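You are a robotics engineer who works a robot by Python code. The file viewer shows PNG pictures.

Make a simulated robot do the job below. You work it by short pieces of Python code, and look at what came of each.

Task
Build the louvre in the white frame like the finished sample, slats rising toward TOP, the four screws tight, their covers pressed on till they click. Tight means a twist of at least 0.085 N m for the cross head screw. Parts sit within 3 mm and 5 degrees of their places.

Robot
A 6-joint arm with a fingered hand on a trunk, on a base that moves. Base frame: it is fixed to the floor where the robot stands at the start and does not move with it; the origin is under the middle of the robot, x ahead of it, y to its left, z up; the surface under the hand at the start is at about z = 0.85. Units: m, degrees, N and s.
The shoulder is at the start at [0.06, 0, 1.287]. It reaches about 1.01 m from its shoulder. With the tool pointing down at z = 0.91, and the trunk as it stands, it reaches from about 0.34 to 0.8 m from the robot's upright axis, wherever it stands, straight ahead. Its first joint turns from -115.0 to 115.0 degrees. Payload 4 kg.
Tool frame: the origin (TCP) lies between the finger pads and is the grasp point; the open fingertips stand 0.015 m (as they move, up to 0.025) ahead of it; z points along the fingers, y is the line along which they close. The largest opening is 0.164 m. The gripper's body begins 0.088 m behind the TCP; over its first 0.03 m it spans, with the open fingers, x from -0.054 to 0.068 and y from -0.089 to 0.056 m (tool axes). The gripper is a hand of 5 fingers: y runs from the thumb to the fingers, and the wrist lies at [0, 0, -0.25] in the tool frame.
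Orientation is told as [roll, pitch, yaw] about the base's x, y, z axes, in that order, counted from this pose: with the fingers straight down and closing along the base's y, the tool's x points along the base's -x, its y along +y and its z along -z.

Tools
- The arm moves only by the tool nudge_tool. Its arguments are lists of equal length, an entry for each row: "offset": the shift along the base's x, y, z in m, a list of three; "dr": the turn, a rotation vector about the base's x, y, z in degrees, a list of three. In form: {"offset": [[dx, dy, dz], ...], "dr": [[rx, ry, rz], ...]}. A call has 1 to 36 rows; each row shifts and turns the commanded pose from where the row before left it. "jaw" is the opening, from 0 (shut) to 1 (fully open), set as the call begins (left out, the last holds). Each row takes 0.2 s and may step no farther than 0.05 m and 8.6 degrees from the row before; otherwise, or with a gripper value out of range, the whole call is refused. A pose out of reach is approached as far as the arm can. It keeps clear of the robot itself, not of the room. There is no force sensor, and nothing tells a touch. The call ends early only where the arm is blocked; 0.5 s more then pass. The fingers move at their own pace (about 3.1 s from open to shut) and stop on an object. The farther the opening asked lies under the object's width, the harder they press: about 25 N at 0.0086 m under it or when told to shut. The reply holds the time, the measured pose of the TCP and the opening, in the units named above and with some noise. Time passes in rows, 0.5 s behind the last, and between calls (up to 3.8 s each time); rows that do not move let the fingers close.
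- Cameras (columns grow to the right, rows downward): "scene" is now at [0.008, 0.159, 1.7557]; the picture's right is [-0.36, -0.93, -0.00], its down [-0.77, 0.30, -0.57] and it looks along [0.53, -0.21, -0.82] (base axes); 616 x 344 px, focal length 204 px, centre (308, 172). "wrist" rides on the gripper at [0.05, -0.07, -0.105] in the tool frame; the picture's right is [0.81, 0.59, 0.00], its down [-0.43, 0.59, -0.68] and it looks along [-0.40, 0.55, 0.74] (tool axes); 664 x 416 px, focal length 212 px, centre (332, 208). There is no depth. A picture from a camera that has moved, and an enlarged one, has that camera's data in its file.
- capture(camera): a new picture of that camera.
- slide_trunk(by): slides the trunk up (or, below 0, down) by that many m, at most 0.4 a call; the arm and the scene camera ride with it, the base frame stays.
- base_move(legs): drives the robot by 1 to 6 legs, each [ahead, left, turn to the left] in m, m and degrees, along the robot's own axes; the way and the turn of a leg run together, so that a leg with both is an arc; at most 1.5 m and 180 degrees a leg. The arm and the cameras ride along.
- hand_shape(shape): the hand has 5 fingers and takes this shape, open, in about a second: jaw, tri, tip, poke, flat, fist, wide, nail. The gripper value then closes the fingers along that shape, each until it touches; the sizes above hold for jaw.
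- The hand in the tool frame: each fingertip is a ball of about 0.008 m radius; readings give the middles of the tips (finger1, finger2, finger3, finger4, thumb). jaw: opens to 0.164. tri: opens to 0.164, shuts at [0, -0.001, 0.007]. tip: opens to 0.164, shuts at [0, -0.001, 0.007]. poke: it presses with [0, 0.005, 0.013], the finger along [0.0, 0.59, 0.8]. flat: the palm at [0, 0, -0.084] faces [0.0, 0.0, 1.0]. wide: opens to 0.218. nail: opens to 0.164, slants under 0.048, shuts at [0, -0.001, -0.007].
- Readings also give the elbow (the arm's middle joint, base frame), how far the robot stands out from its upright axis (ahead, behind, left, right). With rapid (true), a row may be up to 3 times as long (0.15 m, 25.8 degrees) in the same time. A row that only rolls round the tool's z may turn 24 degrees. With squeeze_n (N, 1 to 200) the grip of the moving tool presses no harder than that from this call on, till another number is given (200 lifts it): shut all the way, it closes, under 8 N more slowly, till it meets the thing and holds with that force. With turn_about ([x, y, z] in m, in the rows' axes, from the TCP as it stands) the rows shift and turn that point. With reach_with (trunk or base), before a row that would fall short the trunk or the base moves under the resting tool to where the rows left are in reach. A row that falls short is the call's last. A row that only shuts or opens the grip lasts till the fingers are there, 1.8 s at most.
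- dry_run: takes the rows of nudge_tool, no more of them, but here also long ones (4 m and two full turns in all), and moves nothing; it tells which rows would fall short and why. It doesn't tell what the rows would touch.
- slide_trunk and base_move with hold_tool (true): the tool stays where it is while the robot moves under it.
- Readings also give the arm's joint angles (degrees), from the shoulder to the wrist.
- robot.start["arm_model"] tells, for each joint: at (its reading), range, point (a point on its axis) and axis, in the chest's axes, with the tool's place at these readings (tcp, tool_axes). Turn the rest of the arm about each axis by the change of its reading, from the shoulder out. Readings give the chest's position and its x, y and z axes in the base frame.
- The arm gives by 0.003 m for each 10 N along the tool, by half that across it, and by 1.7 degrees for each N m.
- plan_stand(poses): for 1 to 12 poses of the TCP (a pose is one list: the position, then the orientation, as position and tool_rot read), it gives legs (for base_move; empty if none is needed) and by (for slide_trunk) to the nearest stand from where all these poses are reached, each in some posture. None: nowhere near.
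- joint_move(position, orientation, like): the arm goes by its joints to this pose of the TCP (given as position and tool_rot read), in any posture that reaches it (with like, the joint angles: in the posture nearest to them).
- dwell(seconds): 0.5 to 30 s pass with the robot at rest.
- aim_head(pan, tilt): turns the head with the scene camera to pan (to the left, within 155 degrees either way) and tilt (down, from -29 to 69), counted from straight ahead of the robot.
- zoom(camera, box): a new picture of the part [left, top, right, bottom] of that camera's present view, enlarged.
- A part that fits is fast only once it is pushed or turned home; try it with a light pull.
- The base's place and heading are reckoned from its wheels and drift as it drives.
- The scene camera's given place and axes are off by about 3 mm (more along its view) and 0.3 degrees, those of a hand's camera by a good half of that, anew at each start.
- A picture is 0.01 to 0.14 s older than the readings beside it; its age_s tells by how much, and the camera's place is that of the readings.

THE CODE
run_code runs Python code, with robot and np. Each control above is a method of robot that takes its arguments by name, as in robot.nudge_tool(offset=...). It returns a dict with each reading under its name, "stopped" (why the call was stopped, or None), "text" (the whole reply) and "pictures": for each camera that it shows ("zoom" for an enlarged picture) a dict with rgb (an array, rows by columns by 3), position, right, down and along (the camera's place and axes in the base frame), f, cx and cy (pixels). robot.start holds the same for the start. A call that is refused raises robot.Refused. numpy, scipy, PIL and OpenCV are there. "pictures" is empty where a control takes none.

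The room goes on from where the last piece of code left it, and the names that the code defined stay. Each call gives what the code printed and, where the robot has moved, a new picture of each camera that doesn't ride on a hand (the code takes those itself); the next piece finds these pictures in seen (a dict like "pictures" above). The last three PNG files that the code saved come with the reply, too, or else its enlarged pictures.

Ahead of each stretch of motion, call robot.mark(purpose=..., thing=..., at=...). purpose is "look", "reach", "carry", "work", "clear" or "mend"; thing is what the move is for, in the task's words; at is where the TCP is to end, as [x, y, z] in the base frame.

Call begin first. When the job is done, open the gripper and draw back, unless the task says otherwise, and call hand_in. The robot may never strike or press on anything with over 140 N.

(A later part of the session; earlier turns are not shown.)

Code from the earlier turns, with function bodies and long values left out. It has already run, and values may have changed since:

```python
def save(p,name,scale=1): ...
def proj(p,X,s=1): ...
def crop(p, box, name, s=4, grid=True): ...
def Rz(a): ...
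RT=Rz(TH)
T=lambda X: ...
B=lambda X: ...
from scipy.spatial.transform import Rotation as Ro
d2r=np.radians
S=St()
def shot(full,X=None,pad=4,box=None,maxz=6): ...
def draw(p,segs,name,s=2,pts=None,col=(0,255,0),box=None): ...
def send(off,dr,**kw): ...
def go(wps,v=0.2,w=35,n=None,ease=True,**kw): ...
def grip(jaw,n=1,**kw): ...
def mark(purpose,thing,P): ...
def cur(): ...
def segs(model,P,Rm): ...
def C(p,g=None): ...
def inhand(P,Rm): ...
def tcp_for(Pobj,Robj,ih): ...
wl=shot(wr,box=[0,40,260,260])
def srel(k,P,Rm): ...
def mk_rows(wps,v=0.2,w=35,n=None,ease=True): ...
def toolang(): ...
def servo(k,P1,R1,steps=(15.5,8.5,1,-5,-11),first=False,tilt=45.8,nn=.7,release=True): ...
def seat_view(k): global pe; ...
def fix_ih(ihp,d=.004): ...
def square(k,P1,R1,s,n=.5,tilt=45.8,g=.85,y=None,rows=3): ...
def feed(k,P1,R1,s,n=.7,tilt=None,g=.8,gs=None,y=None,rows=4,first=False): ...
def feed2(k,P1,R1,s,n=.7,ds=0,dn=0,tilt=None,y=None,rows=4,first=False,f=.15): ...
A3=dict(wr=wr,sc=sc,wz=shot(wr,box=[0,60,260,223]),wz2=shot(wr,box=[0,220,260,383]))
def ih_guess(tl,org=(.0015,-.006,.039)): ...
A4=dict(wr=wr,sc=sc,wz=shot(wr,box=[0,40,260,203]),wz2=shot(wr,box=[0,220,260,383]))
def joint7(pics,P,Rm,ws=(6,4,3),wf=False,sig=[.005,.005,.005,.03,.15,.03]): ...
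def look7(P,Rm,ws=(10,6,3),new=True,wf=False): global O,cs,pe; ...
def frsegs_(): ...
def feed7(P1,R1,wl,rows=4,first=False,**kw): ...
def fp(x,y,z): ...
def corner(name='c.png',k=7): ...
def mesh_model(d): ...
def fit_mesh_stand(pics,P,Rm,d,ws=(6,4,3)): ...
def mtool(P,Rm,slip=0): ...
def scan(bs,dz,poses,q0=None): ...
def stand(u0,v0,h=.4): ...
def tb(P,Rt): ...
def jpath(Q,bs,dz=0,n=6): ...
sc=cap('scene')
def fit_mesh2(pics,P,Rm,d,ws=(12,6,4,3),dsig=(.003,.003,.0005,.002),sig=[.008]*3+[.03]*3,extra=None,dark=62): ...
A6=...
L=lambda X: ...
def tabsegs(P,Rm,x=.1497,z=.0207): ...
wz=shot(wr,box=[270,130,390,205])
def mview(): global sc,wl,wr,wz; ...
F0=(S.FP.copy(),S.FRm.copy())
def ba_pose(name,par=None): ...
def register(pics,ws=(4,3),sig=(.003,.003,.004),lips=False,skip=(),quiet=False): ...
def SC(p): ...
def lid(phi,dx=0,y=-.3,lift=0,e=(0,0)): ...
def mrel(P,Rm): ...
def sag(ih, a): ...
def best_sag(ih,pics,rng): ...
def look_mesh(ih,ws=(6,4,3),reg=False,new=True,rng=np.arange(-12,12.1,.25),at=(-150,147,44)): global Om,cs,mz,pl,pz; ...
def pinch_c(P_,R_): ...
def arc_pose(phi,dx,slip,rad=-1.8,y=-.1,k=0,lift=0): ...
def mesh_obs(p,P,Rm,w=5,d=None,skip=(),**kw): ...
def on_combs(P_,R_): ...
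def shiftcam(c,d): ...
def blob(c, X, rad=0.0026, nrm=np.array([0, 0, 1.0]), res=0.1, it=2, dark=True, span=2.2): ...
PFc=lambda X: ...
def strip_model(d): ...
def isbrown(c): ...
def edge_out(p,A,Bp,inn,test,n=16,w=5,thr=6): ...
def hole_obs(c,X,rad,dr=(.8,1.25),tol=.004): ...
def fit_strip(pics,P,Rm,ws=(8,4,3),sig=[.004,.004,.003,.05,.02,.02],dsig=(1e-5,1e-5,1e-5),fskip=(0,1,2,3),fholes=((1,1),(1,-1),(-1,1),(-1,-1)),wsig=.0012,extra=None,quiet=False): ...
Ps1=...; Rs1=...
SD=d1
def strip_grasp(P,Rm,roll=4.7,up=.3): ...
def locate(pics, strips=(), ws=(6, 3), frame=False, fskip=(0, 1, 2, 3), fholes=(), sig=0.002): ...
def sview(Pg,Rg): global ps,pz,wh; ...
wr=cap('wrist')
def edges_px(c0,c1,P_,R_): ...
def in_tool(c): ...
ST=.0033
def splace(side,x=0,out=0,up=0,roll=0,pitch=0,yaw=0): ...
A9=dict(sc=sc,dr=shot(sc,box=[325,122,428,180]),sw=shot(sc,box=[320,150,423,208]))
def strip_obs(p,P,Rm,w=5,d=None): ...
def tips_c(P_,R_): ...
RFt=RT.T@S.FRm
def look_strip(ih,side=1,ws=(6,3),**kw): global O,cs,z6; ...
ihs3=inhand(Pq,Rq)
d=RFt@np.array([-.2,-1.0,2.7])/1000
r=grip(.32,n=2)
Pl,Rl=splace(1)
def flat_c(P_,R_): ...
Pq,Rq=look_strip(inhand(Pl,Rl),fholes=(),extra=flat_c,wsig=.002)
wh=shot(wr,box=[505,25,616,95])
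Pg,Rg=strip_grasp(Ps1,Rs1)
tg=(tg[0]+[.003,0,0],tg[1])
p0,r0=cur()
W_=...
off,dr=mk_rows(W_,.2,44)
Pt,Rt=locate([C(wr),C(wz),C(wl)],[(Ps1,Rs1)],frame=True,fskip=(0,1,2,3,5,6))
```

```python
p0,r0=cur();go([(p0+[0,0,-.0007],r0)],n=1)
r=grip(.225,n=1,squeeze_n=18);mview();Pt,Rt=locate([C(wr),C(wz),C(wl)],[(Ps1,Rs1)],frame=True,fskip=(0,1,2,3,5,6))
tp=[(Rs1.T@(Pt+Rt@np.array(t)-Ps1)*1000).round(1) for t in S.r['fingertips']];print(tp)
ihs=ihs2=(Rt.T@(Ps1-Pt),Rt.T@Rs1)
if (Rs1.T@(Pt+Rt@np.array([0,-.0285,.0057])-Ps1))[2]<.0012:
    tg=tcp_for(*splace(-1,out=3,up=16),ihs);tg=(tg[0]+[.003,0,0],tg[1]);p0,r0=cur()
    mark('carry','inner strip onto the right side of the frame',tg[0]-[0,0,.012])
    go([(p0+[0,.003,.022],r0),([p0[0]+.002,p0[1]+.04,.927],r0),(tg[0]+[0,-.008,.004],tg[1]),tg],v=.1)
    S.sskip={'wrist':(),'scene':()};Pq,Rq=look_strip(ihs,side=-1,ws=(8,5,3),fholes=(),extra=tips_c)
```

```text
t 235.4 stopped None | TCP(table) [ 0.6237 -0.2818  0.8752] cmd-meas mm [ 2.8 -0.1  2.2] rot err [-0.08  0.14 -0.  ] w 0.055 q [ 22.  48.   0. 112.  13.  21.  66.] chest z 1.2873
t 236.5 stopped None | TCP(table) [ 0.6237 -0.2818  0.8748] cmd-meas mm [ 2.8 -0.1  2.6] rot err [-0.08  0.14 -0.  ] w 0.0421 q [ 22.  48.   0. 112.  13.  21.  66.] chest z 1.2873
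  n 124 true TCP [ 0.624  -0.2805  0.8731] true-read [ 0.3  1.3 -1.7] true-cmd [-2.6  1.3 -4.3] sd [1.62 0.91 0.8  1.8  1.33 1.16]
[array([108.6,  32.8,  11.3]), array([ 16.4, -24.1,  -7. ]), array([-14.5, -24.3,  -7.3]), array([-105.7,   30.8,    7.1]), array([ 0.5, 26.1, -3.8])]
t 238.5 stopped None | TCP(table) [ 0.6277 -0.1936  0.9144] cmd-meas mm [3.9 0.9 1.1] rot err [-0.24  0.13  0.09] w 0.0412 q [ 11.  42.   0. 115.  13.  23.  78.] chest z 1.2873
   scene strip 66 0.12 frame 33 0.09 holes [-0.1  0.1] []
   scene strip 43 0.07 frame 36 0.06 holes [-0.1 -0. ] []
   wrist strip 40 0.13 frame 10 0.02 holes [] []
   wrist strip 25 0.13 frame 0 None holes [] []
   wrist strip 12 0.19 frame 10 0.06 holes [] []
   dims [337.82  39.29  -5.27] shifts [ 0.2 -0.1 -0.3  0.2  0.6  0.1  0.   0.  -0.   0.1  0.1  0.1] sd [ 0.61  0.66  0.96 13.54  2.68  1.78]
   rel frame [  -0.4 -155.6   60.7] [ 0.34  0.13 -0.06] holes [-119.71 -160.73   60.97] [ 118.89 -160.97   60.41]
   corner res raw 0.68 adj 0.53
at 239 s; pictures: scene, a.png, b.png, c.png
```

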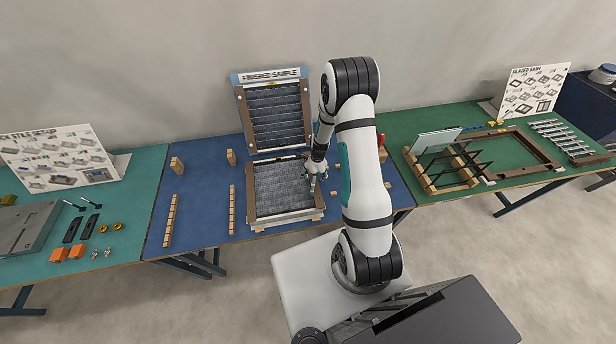

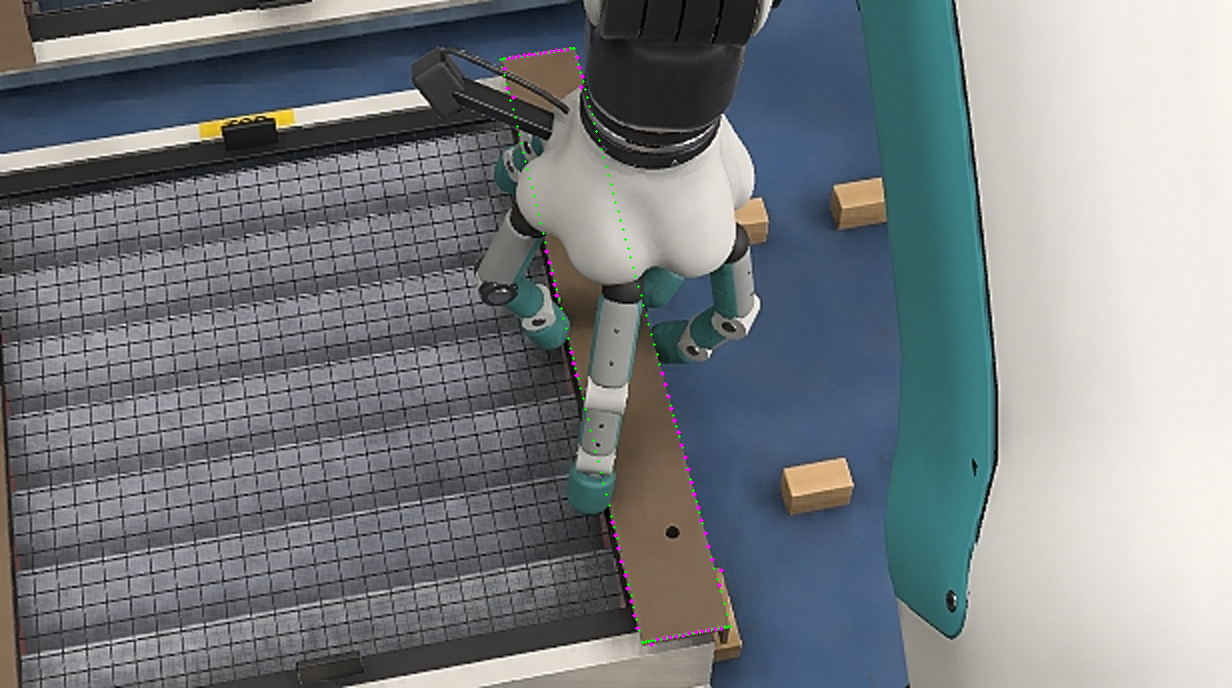

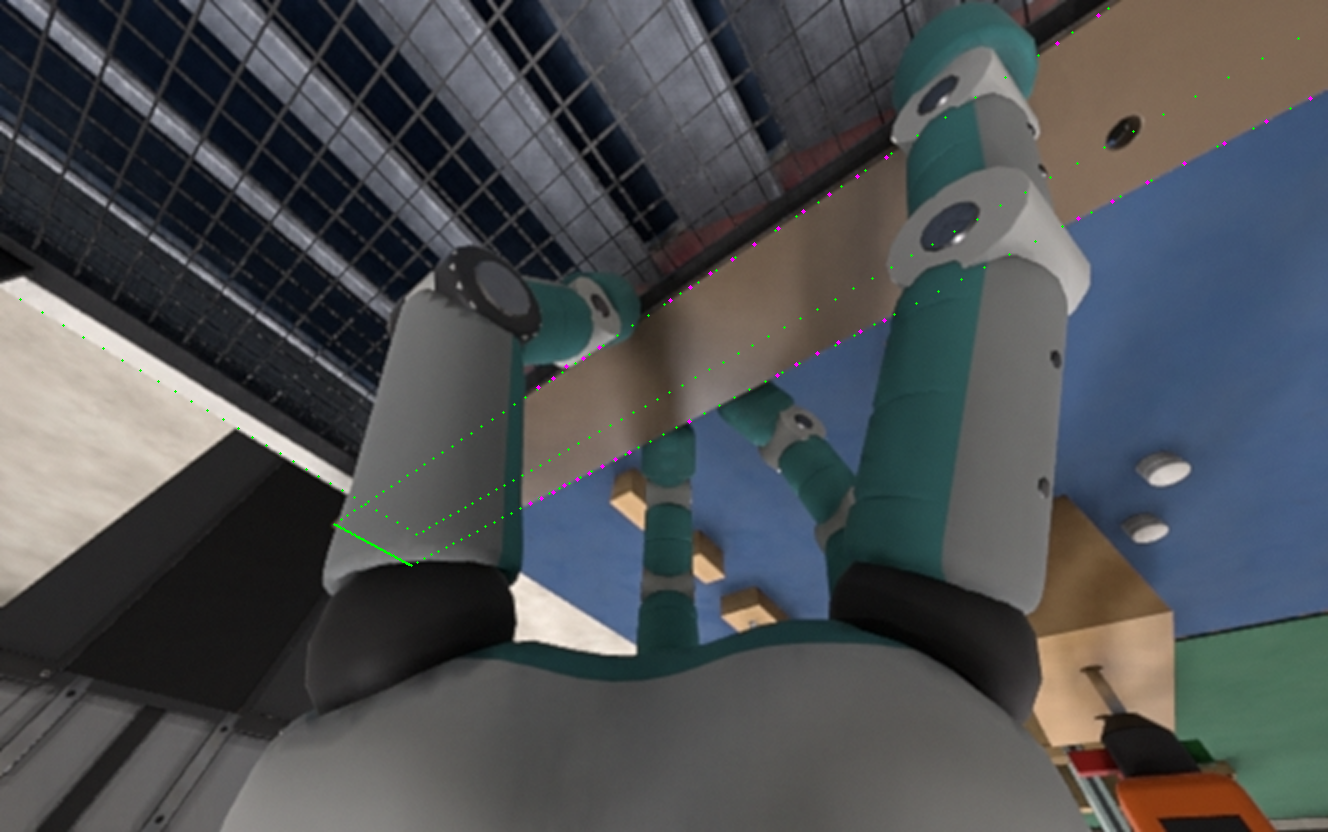

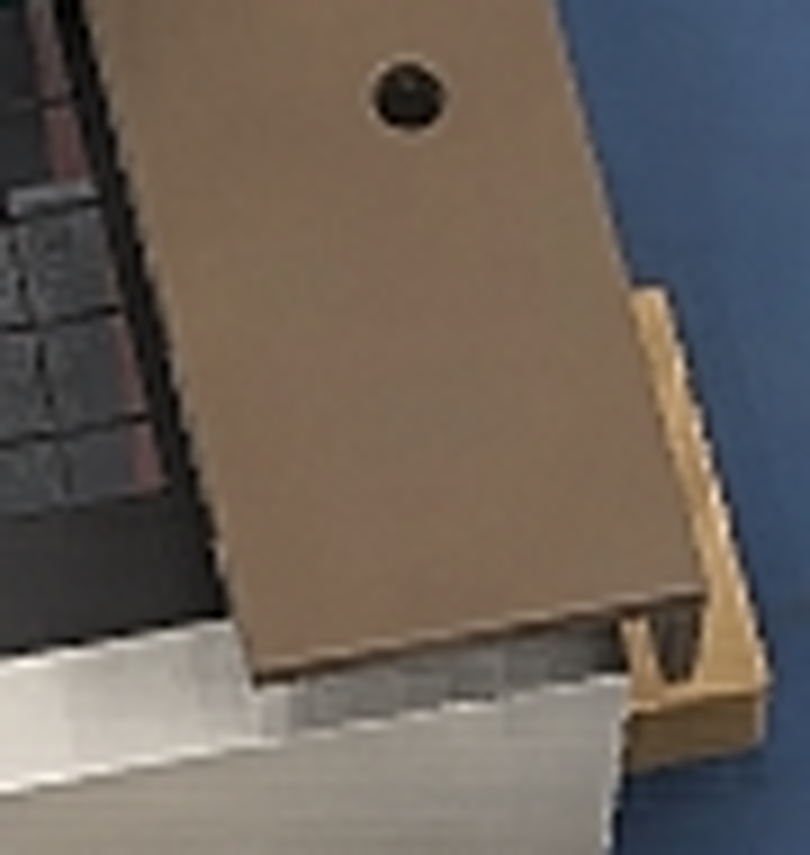

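```python
print([(Rq.T@(S.P+S.R@np.array(t)-Pq)*1000).round(1) for t in S.r['fingertips']])
p0,r0=cur();d=RFt@np.array([.4,2.2,-4.2])/1000;ihs3=inhand(Pq,Rq)
go([(p0+d,Rz(d2r(.06))@r0)],n=3)
Pq,Rq=look_strip(ihs3,side=-1,fholes=(),extra=tips_c)
```

```text
[array([90.1, 26.4,  2.8]), array([ 15. , -25.6,  -4.6]), array([-15. , -24. ,  -4.5]), array([-92.3,  26.9,   1.7]), array([ 0. , 24.8, -0.2])]
t 239.4 stopped None | TCP(table) [ 0.6281 -0.1913  0.9104] cmd-meas mm [3.9 0.8 0.9] rot err [-0.24  0.03  0.15] w 0.0414 q [ 10.  43.   0. 115.  13.  23.  78.] chest z 1.2873
   scene strip 69 0.1 frame 36 0.11 holes [ 0. -0.] []
   scene strip 48 0.07 frame 36 0.09 holes [-0. -0.] []
   wrist strip 40 0.17 frame 10 0.06 holes [] []
   wrist strip 25 0.09 frame 0 None holes [] []
   wrist strip 12 0.18 frame 10 0.06 holes [] []
   dims [337.82  39.29  -5.27] shifts [ 0.2  0.   0.5  0.2  0.2 -0.   0.   0.1 -0.1  0.1  0.   0. ] sd [ 0.61  0.66  0.95 13.49  2.66  1.64]
   rel frame [   0.5 -152.9   56.7] [0.03 0.02 0.01] holes [-118.82 -158.23   56.76] [ 119.78 -158.18   56.68]
   corner res raw 0.7 adj 0.61
at 239 s; pictures: scene, a.png, b.png, c.png
```

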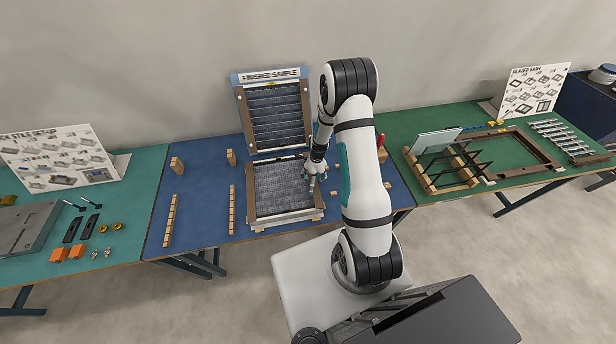

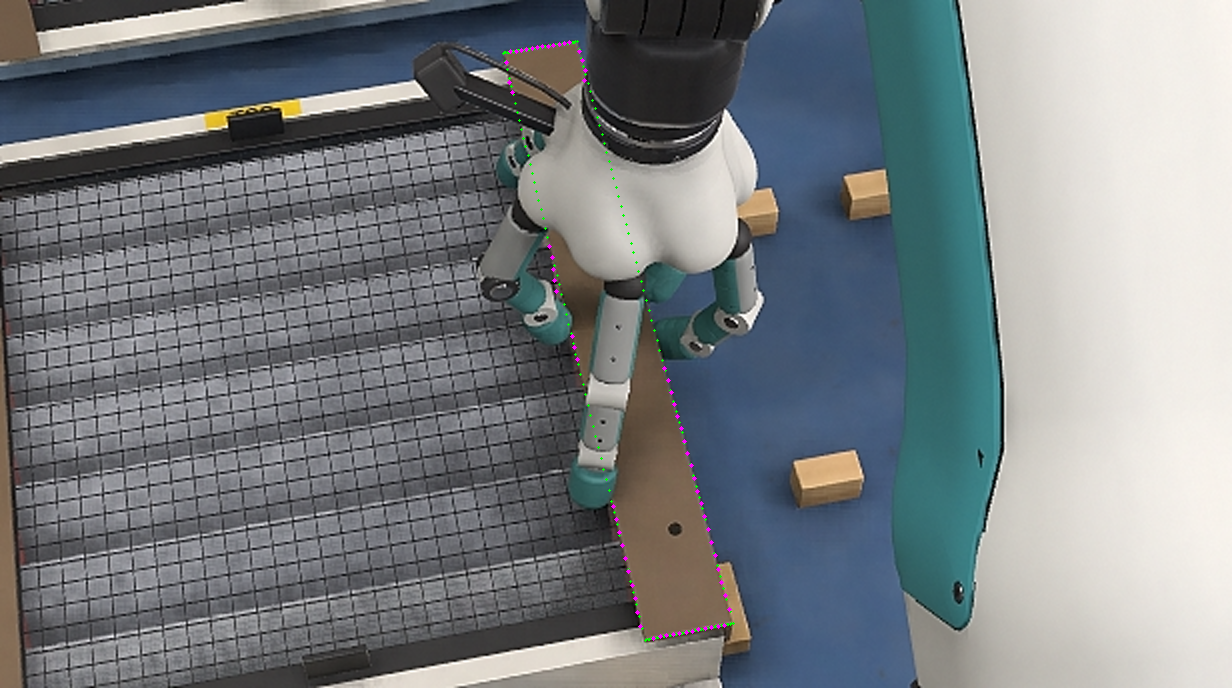

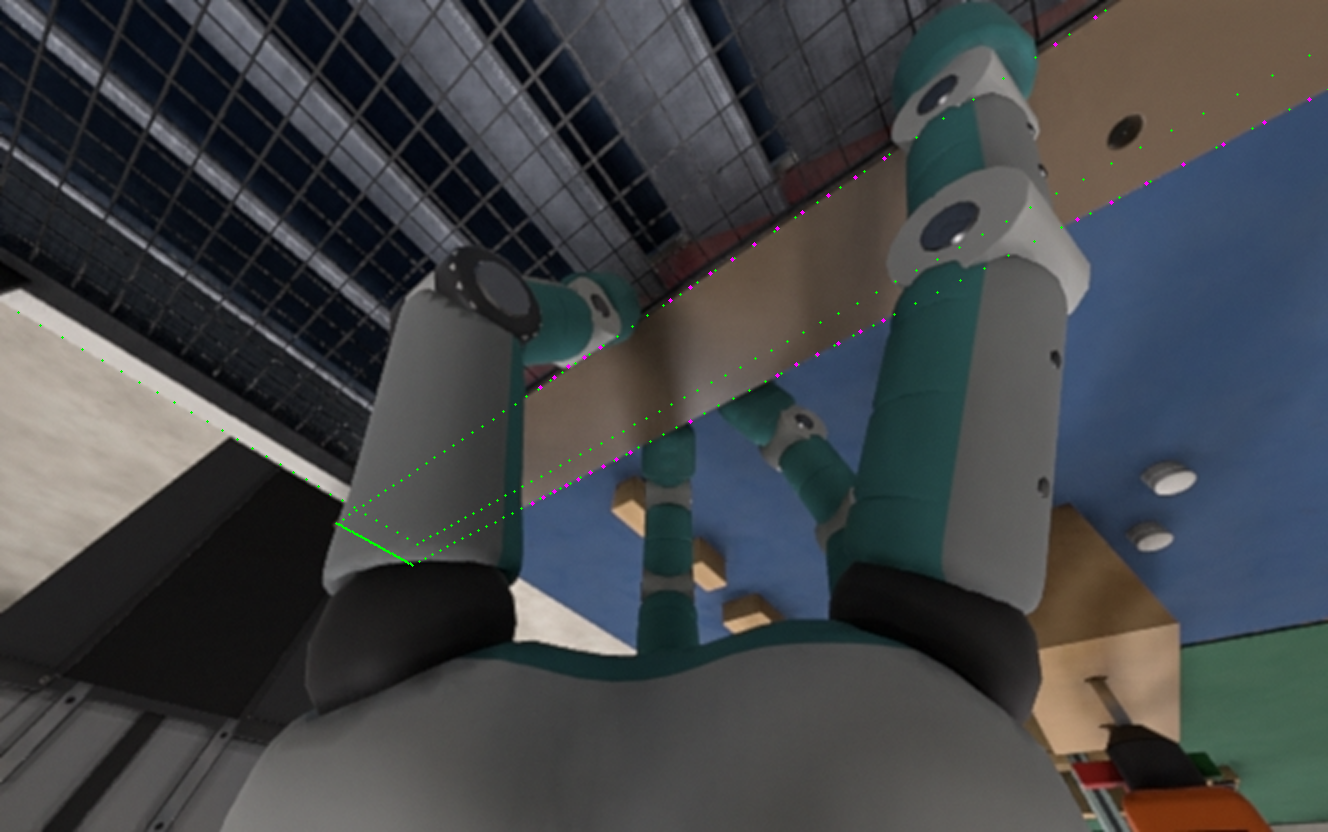

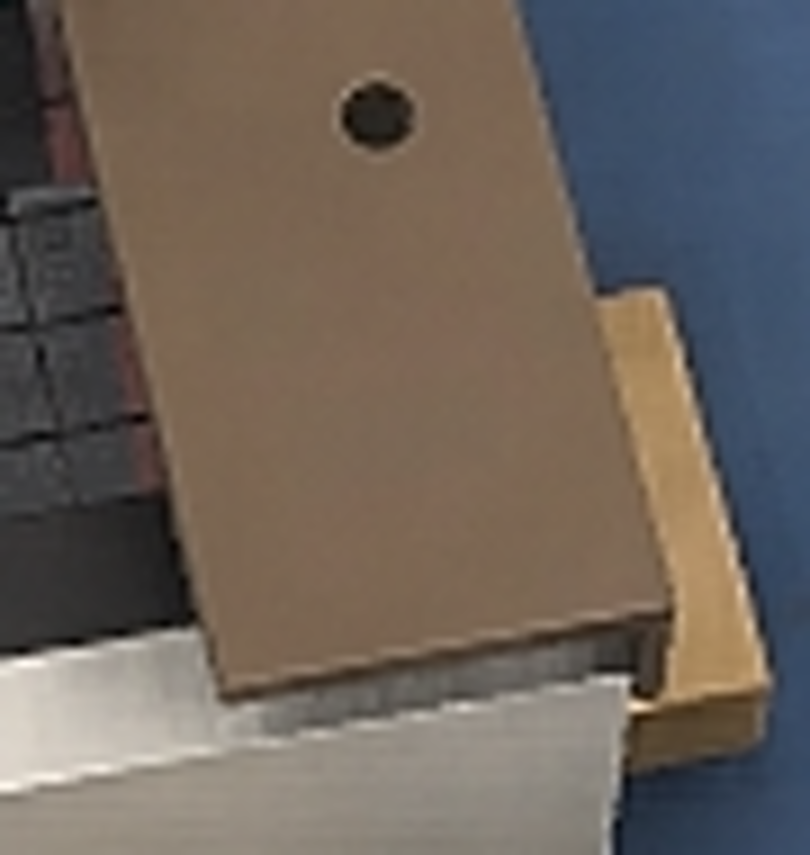

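```python
p0,r0=cur();go([(p0+RFt@np.array([-.4,0,-1.9])/1000,r0)],n=1)
mark('clear','inner strip on the frame',cur()[0]);r=grip(.32,n=2)
Pl,Rl=splace(-1);Pq,Rq=look_strip(inhand(Pl,Rl),side=-1,fholes=(),extra=flat_c,wsig=.002);wh=shot(wr,box=[505,25,616,95]);save(wh,'a.png',2)
```

```text
t 240.1 stopped None | TCP(table) [ 0.6281 -0.1924  0.9091] cmd-meas mm [3.5 1.9 0.3] rot err [-0.14  0.13  0.15] w 0.0414 q [ 10.  43.   0. 114.  13.  22.  77.] chest z 1.2874
t 241.8 stopped None | TCP(table) [ 0.6291 -0.1906  0.9082] cmd-meas mm [2.5 0.1 1.2] rot err [-0.04  0.13  0.15] w 0.0534 q [ 10.  43.   0. 114.  13.  22.  78.] chest z 1.2873
   scene strip 71 0.21 frame 38 0.09 holes [] []
   scene strip 53 0.14 frame 35 0.04 holes [-0.2  0. ] []
   wrist strip 47 0.13 frame 10 0.07 holes [] []
   wrist strip 27 0.08 frame 0 None holes [] []
   wrist strip 17 0.03 frame 10 0.1 holes [] []
   dims [337.82  39.29  -5.27] shifts [ 0.4 -0.7  0.7  0.2  0.4 -0.5 -0.  -0.  -0.   0.  -0.   0.3] sd [0.27 1.05 0.2  1.   0.49 1.51]
   rel frame [   0.4 -153.    49.5] [-0. -0. -0.] holes [-118.89 -158.25   49.51] [ 119.71 -158.27   49.53]
   corner res raw 0.7 adj 0.78
at 242 s; pictures: scene, b.png, c.png, a.png
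```

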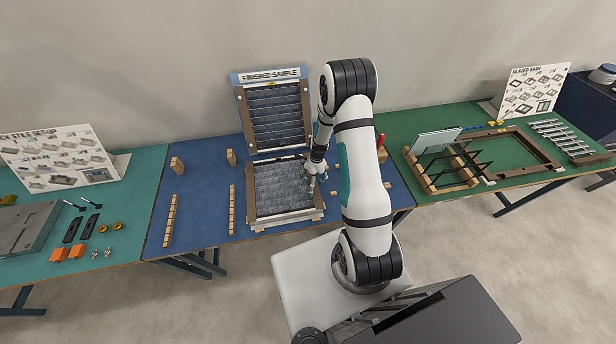

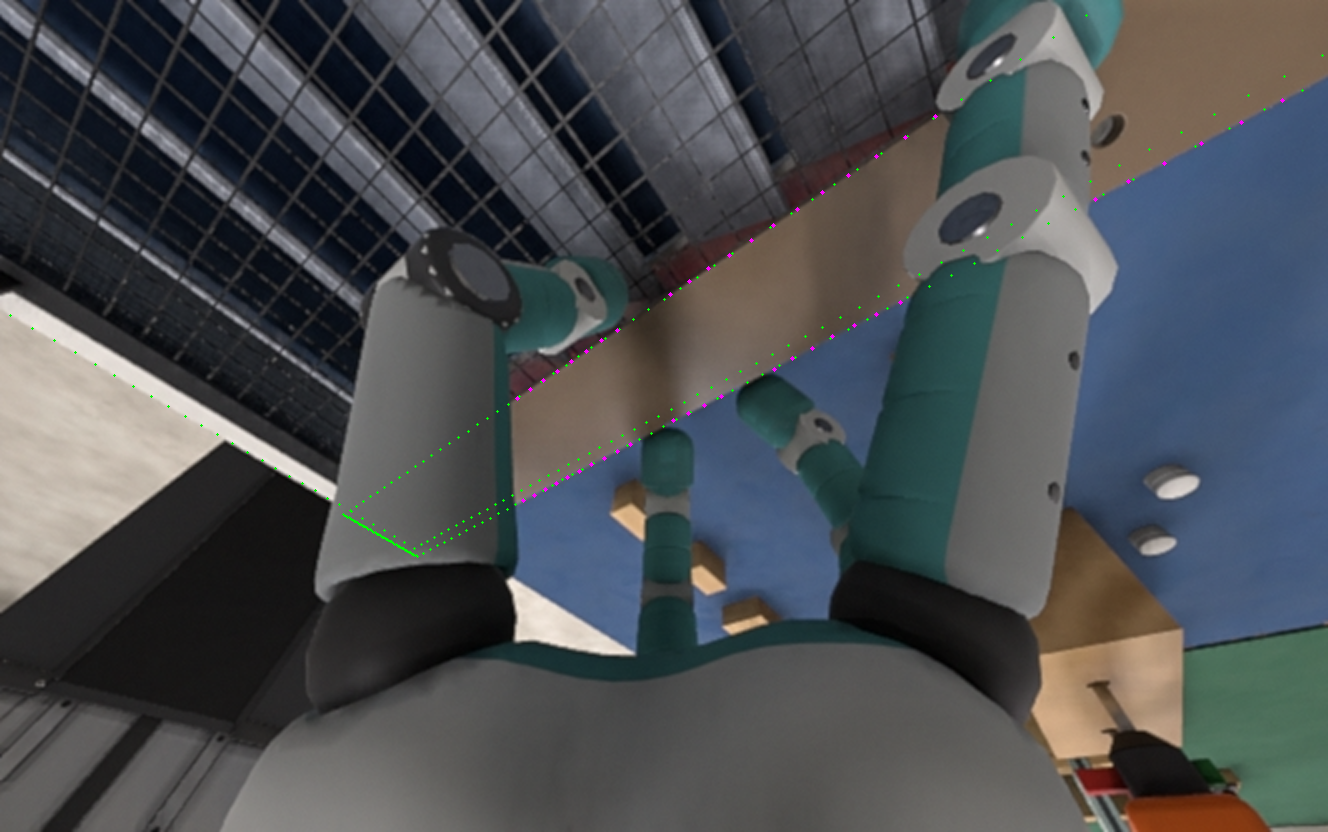

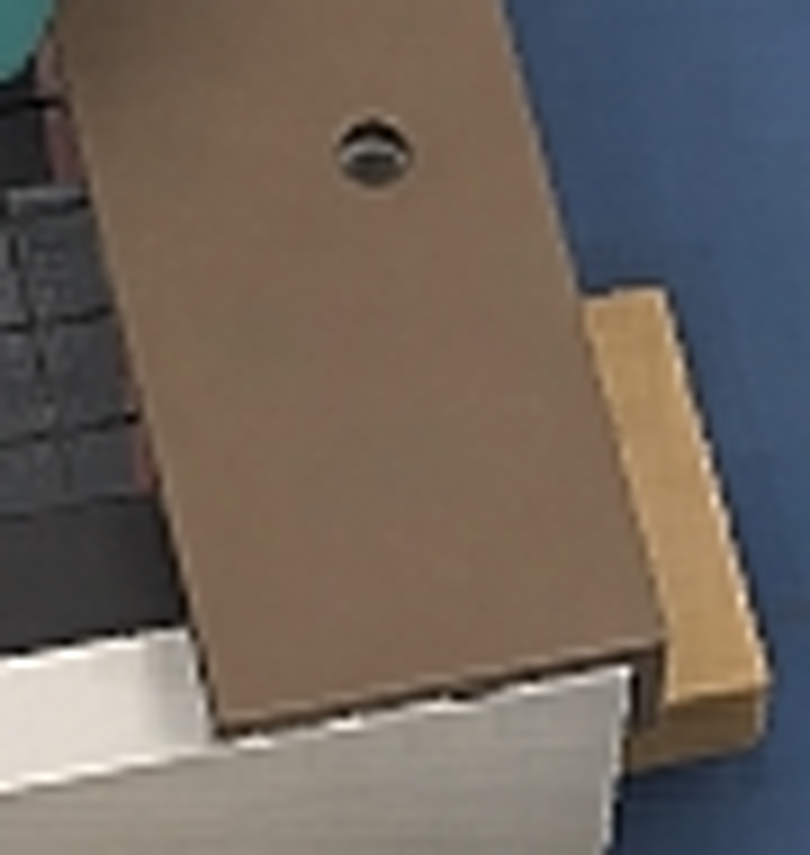

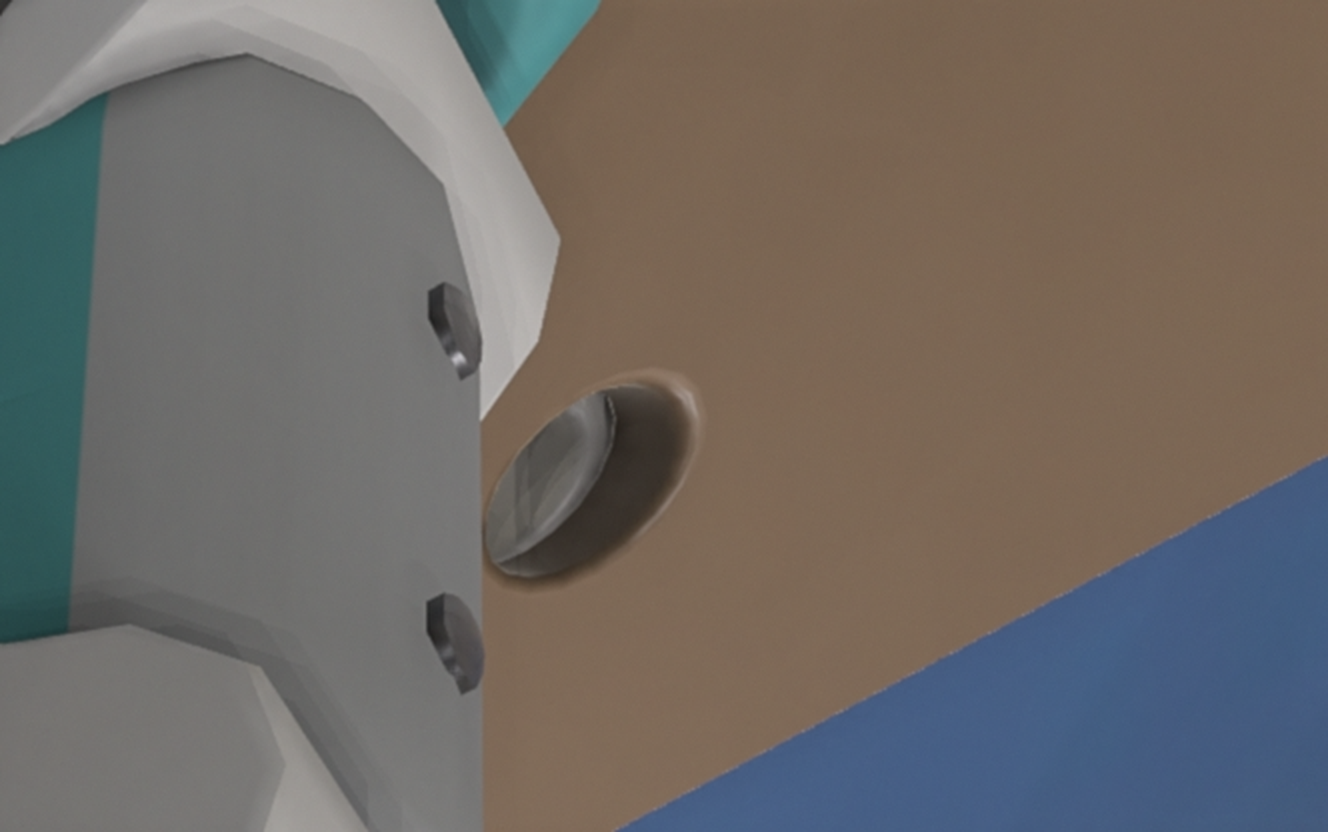

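```python
SL_right=(Pq,Rq)
c9=SC(A9['sw']);D2=T(S.FP-F0[0]);c6=shiftcam(SC(A6['sw']),D2)
def cropX(c,X,name,hw=(70,35),s=9,grid=True):
    q=proj(c,X).astype(int);H,W=c['rgb'].shape[:2];x0=int(np.clip(q[0]-hw[0],0,W-2*hw[0]));y0=int(np.clip(q[1]-hw[1],0,H-2*hw[1]));crop(c,(x0,y0,x0+2*hw[0],y0+2*hw[1]),name,s,grid)
Xs=B(np.array([.515,-.5,.88]))
cropX(c9,Xs,'a.png',(80,40),8);cropX(c6,Xs,'b.png',(80,40),8);crop(A3['wz'],(135,320,275,416),'c.png',8)
```

```text
at 242 s; pictures: a.png, b.png, c.png
```

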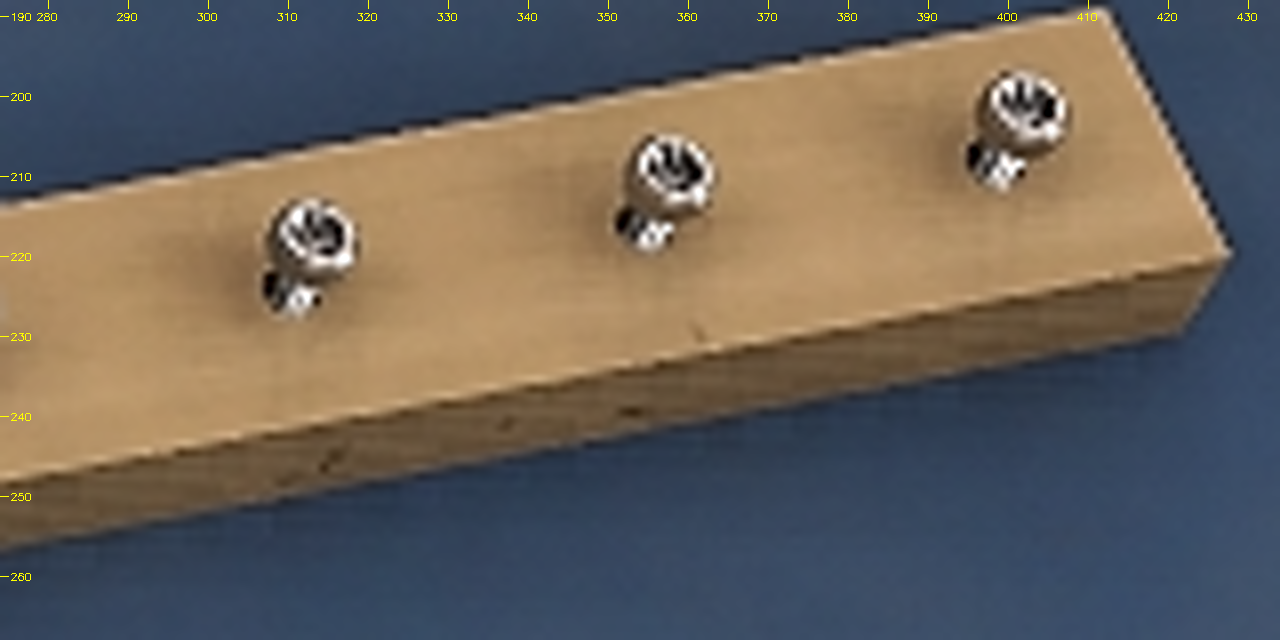

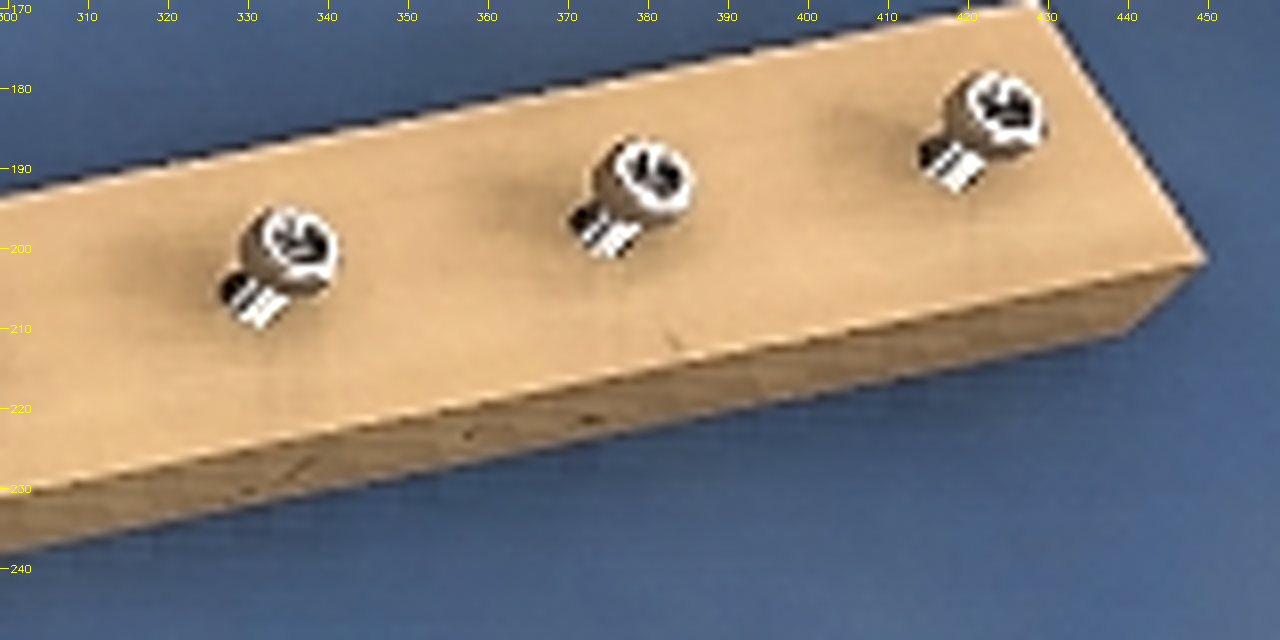

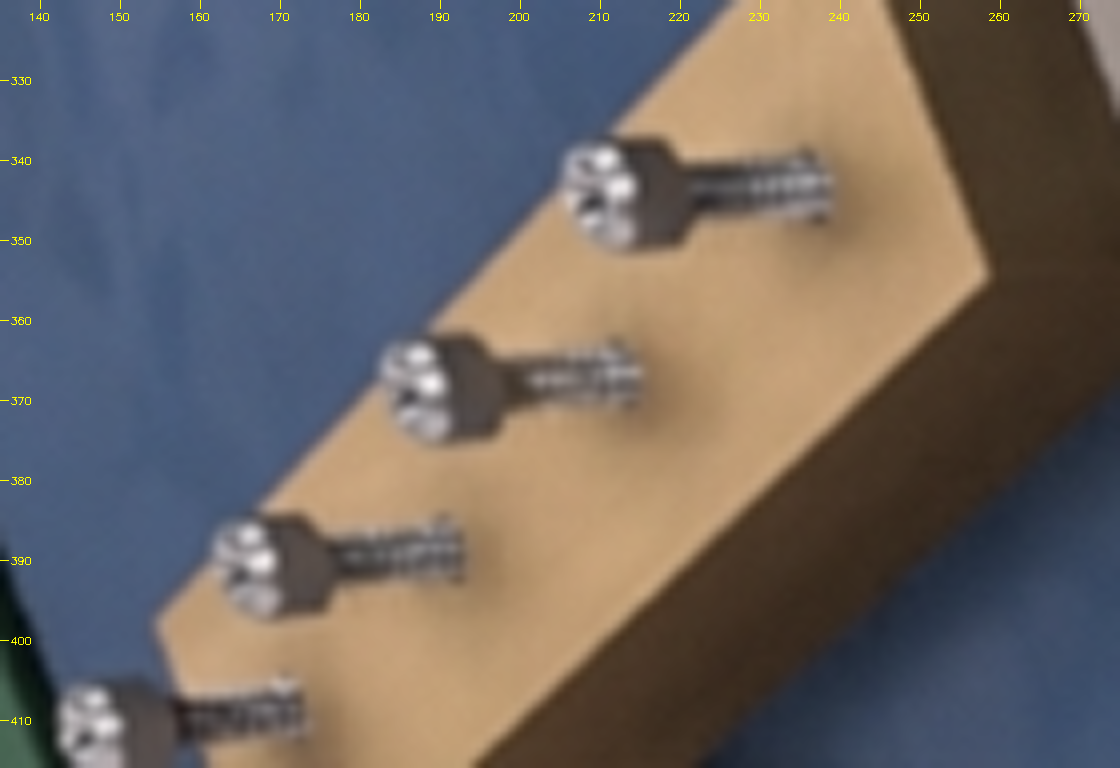

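```python
mview()
save(sc,'sc.png',2); save(wr,'wr.png',2)
print(RT)
print(A9.keys(), A6.keys(), A3.keys(), A4.keys())
c9=SC(A9['sw']); save(c9,'c9.png',2)
```

```text
[[ 0.9864  0.1642  0.    ]
 [-0.1642  0.9864  0.    ]
 [ 0.      0.      1.    ]]
dict_keys(['sc', 'dr', 'sw']) dict_keys(['sc', 'smp', 'smp2', 'smp3', 'st', 'dr', 'sw', 'fr']) dict_keys(['wr', 'sc', 'wz', 'wz2']) dict_keys(['wr', 'sc', 'wz', 'wz2'])
at 242 s; pictures: sc.png, wr.png, c9.png
```

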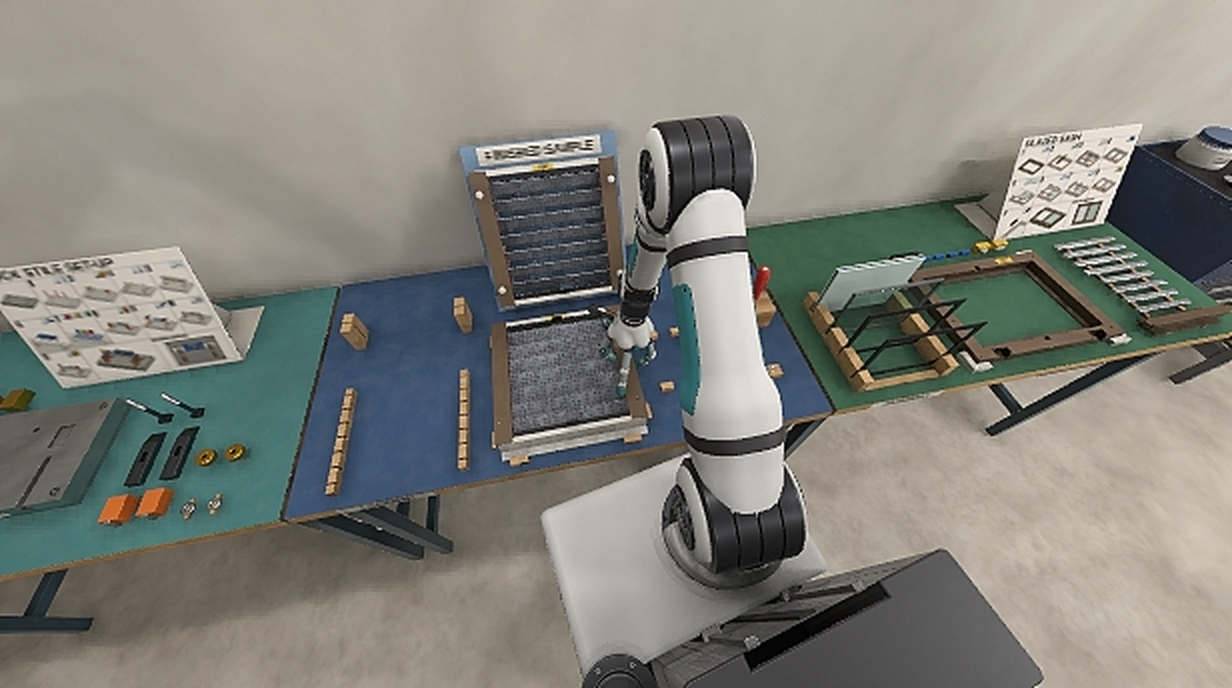

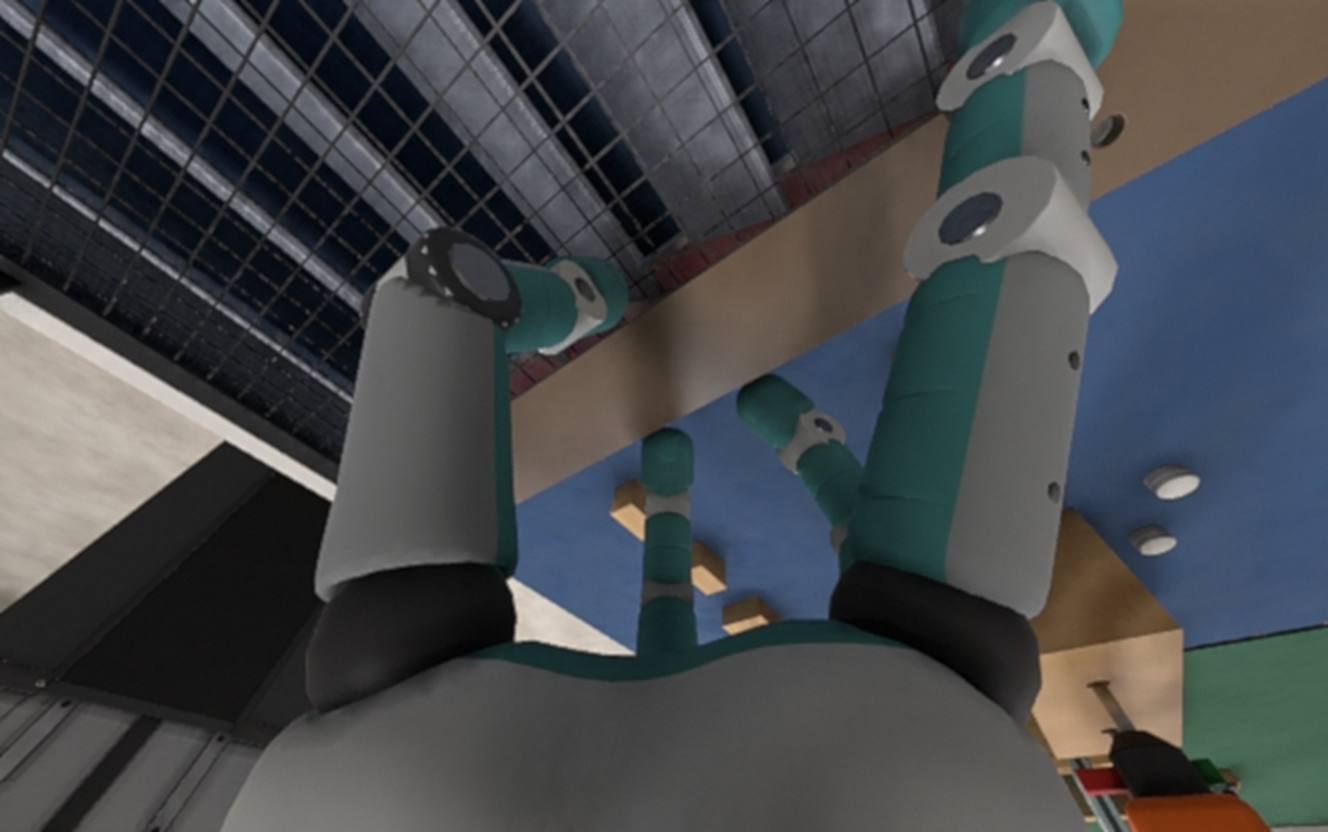

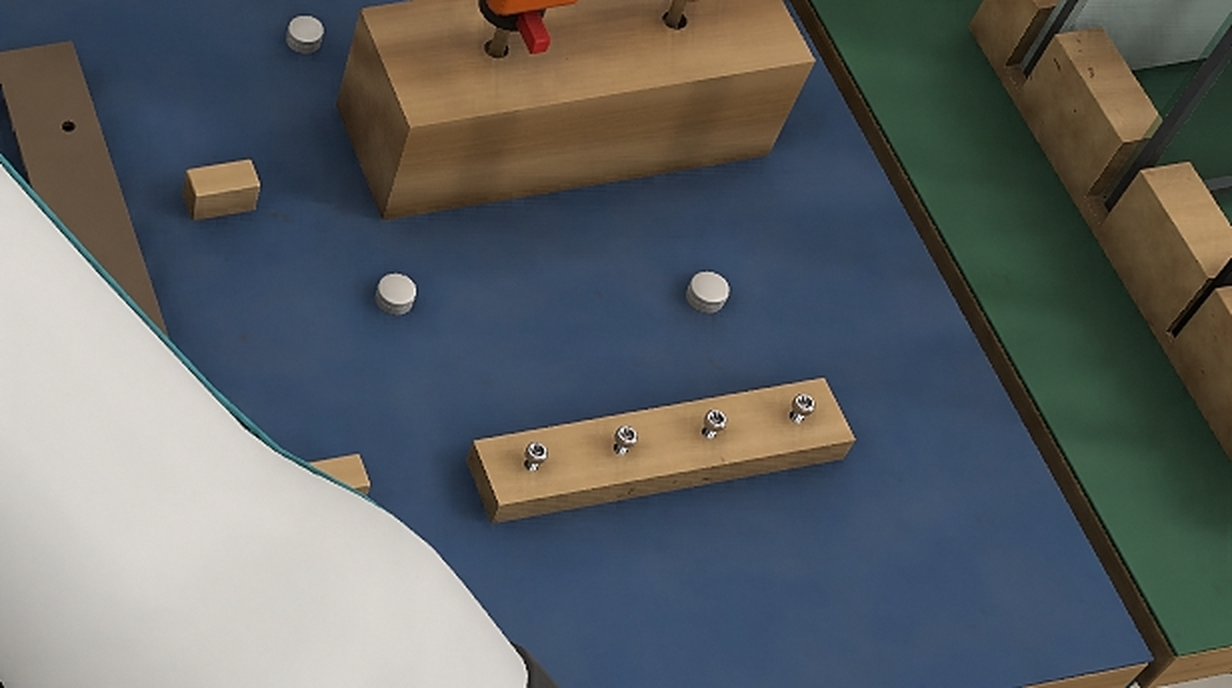

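```python
crop(c9,(225,180,435,270),'a.png',6)
c6=SC(A6['sw']); print(c6['rgb'].shape, c6['position'], c9['position'], c6['f'], c9['f'])
cropX(c6,B([0.51,-0.49,0.875]),'b.png',hw=(105,45),s=6)
w3=C(A3['wz']); cropX(w3,B([0.51,-0.49,0.875]),'c.png',hw=(105,65),s=6)
```

```text
(344, 616, 3) [0.2005 0.1342 1.7539] [ 0.0793 -0.0684  1.7539] 1207.7 1207.7
at 242 s; pictures: a.png, b.png, c.png
```

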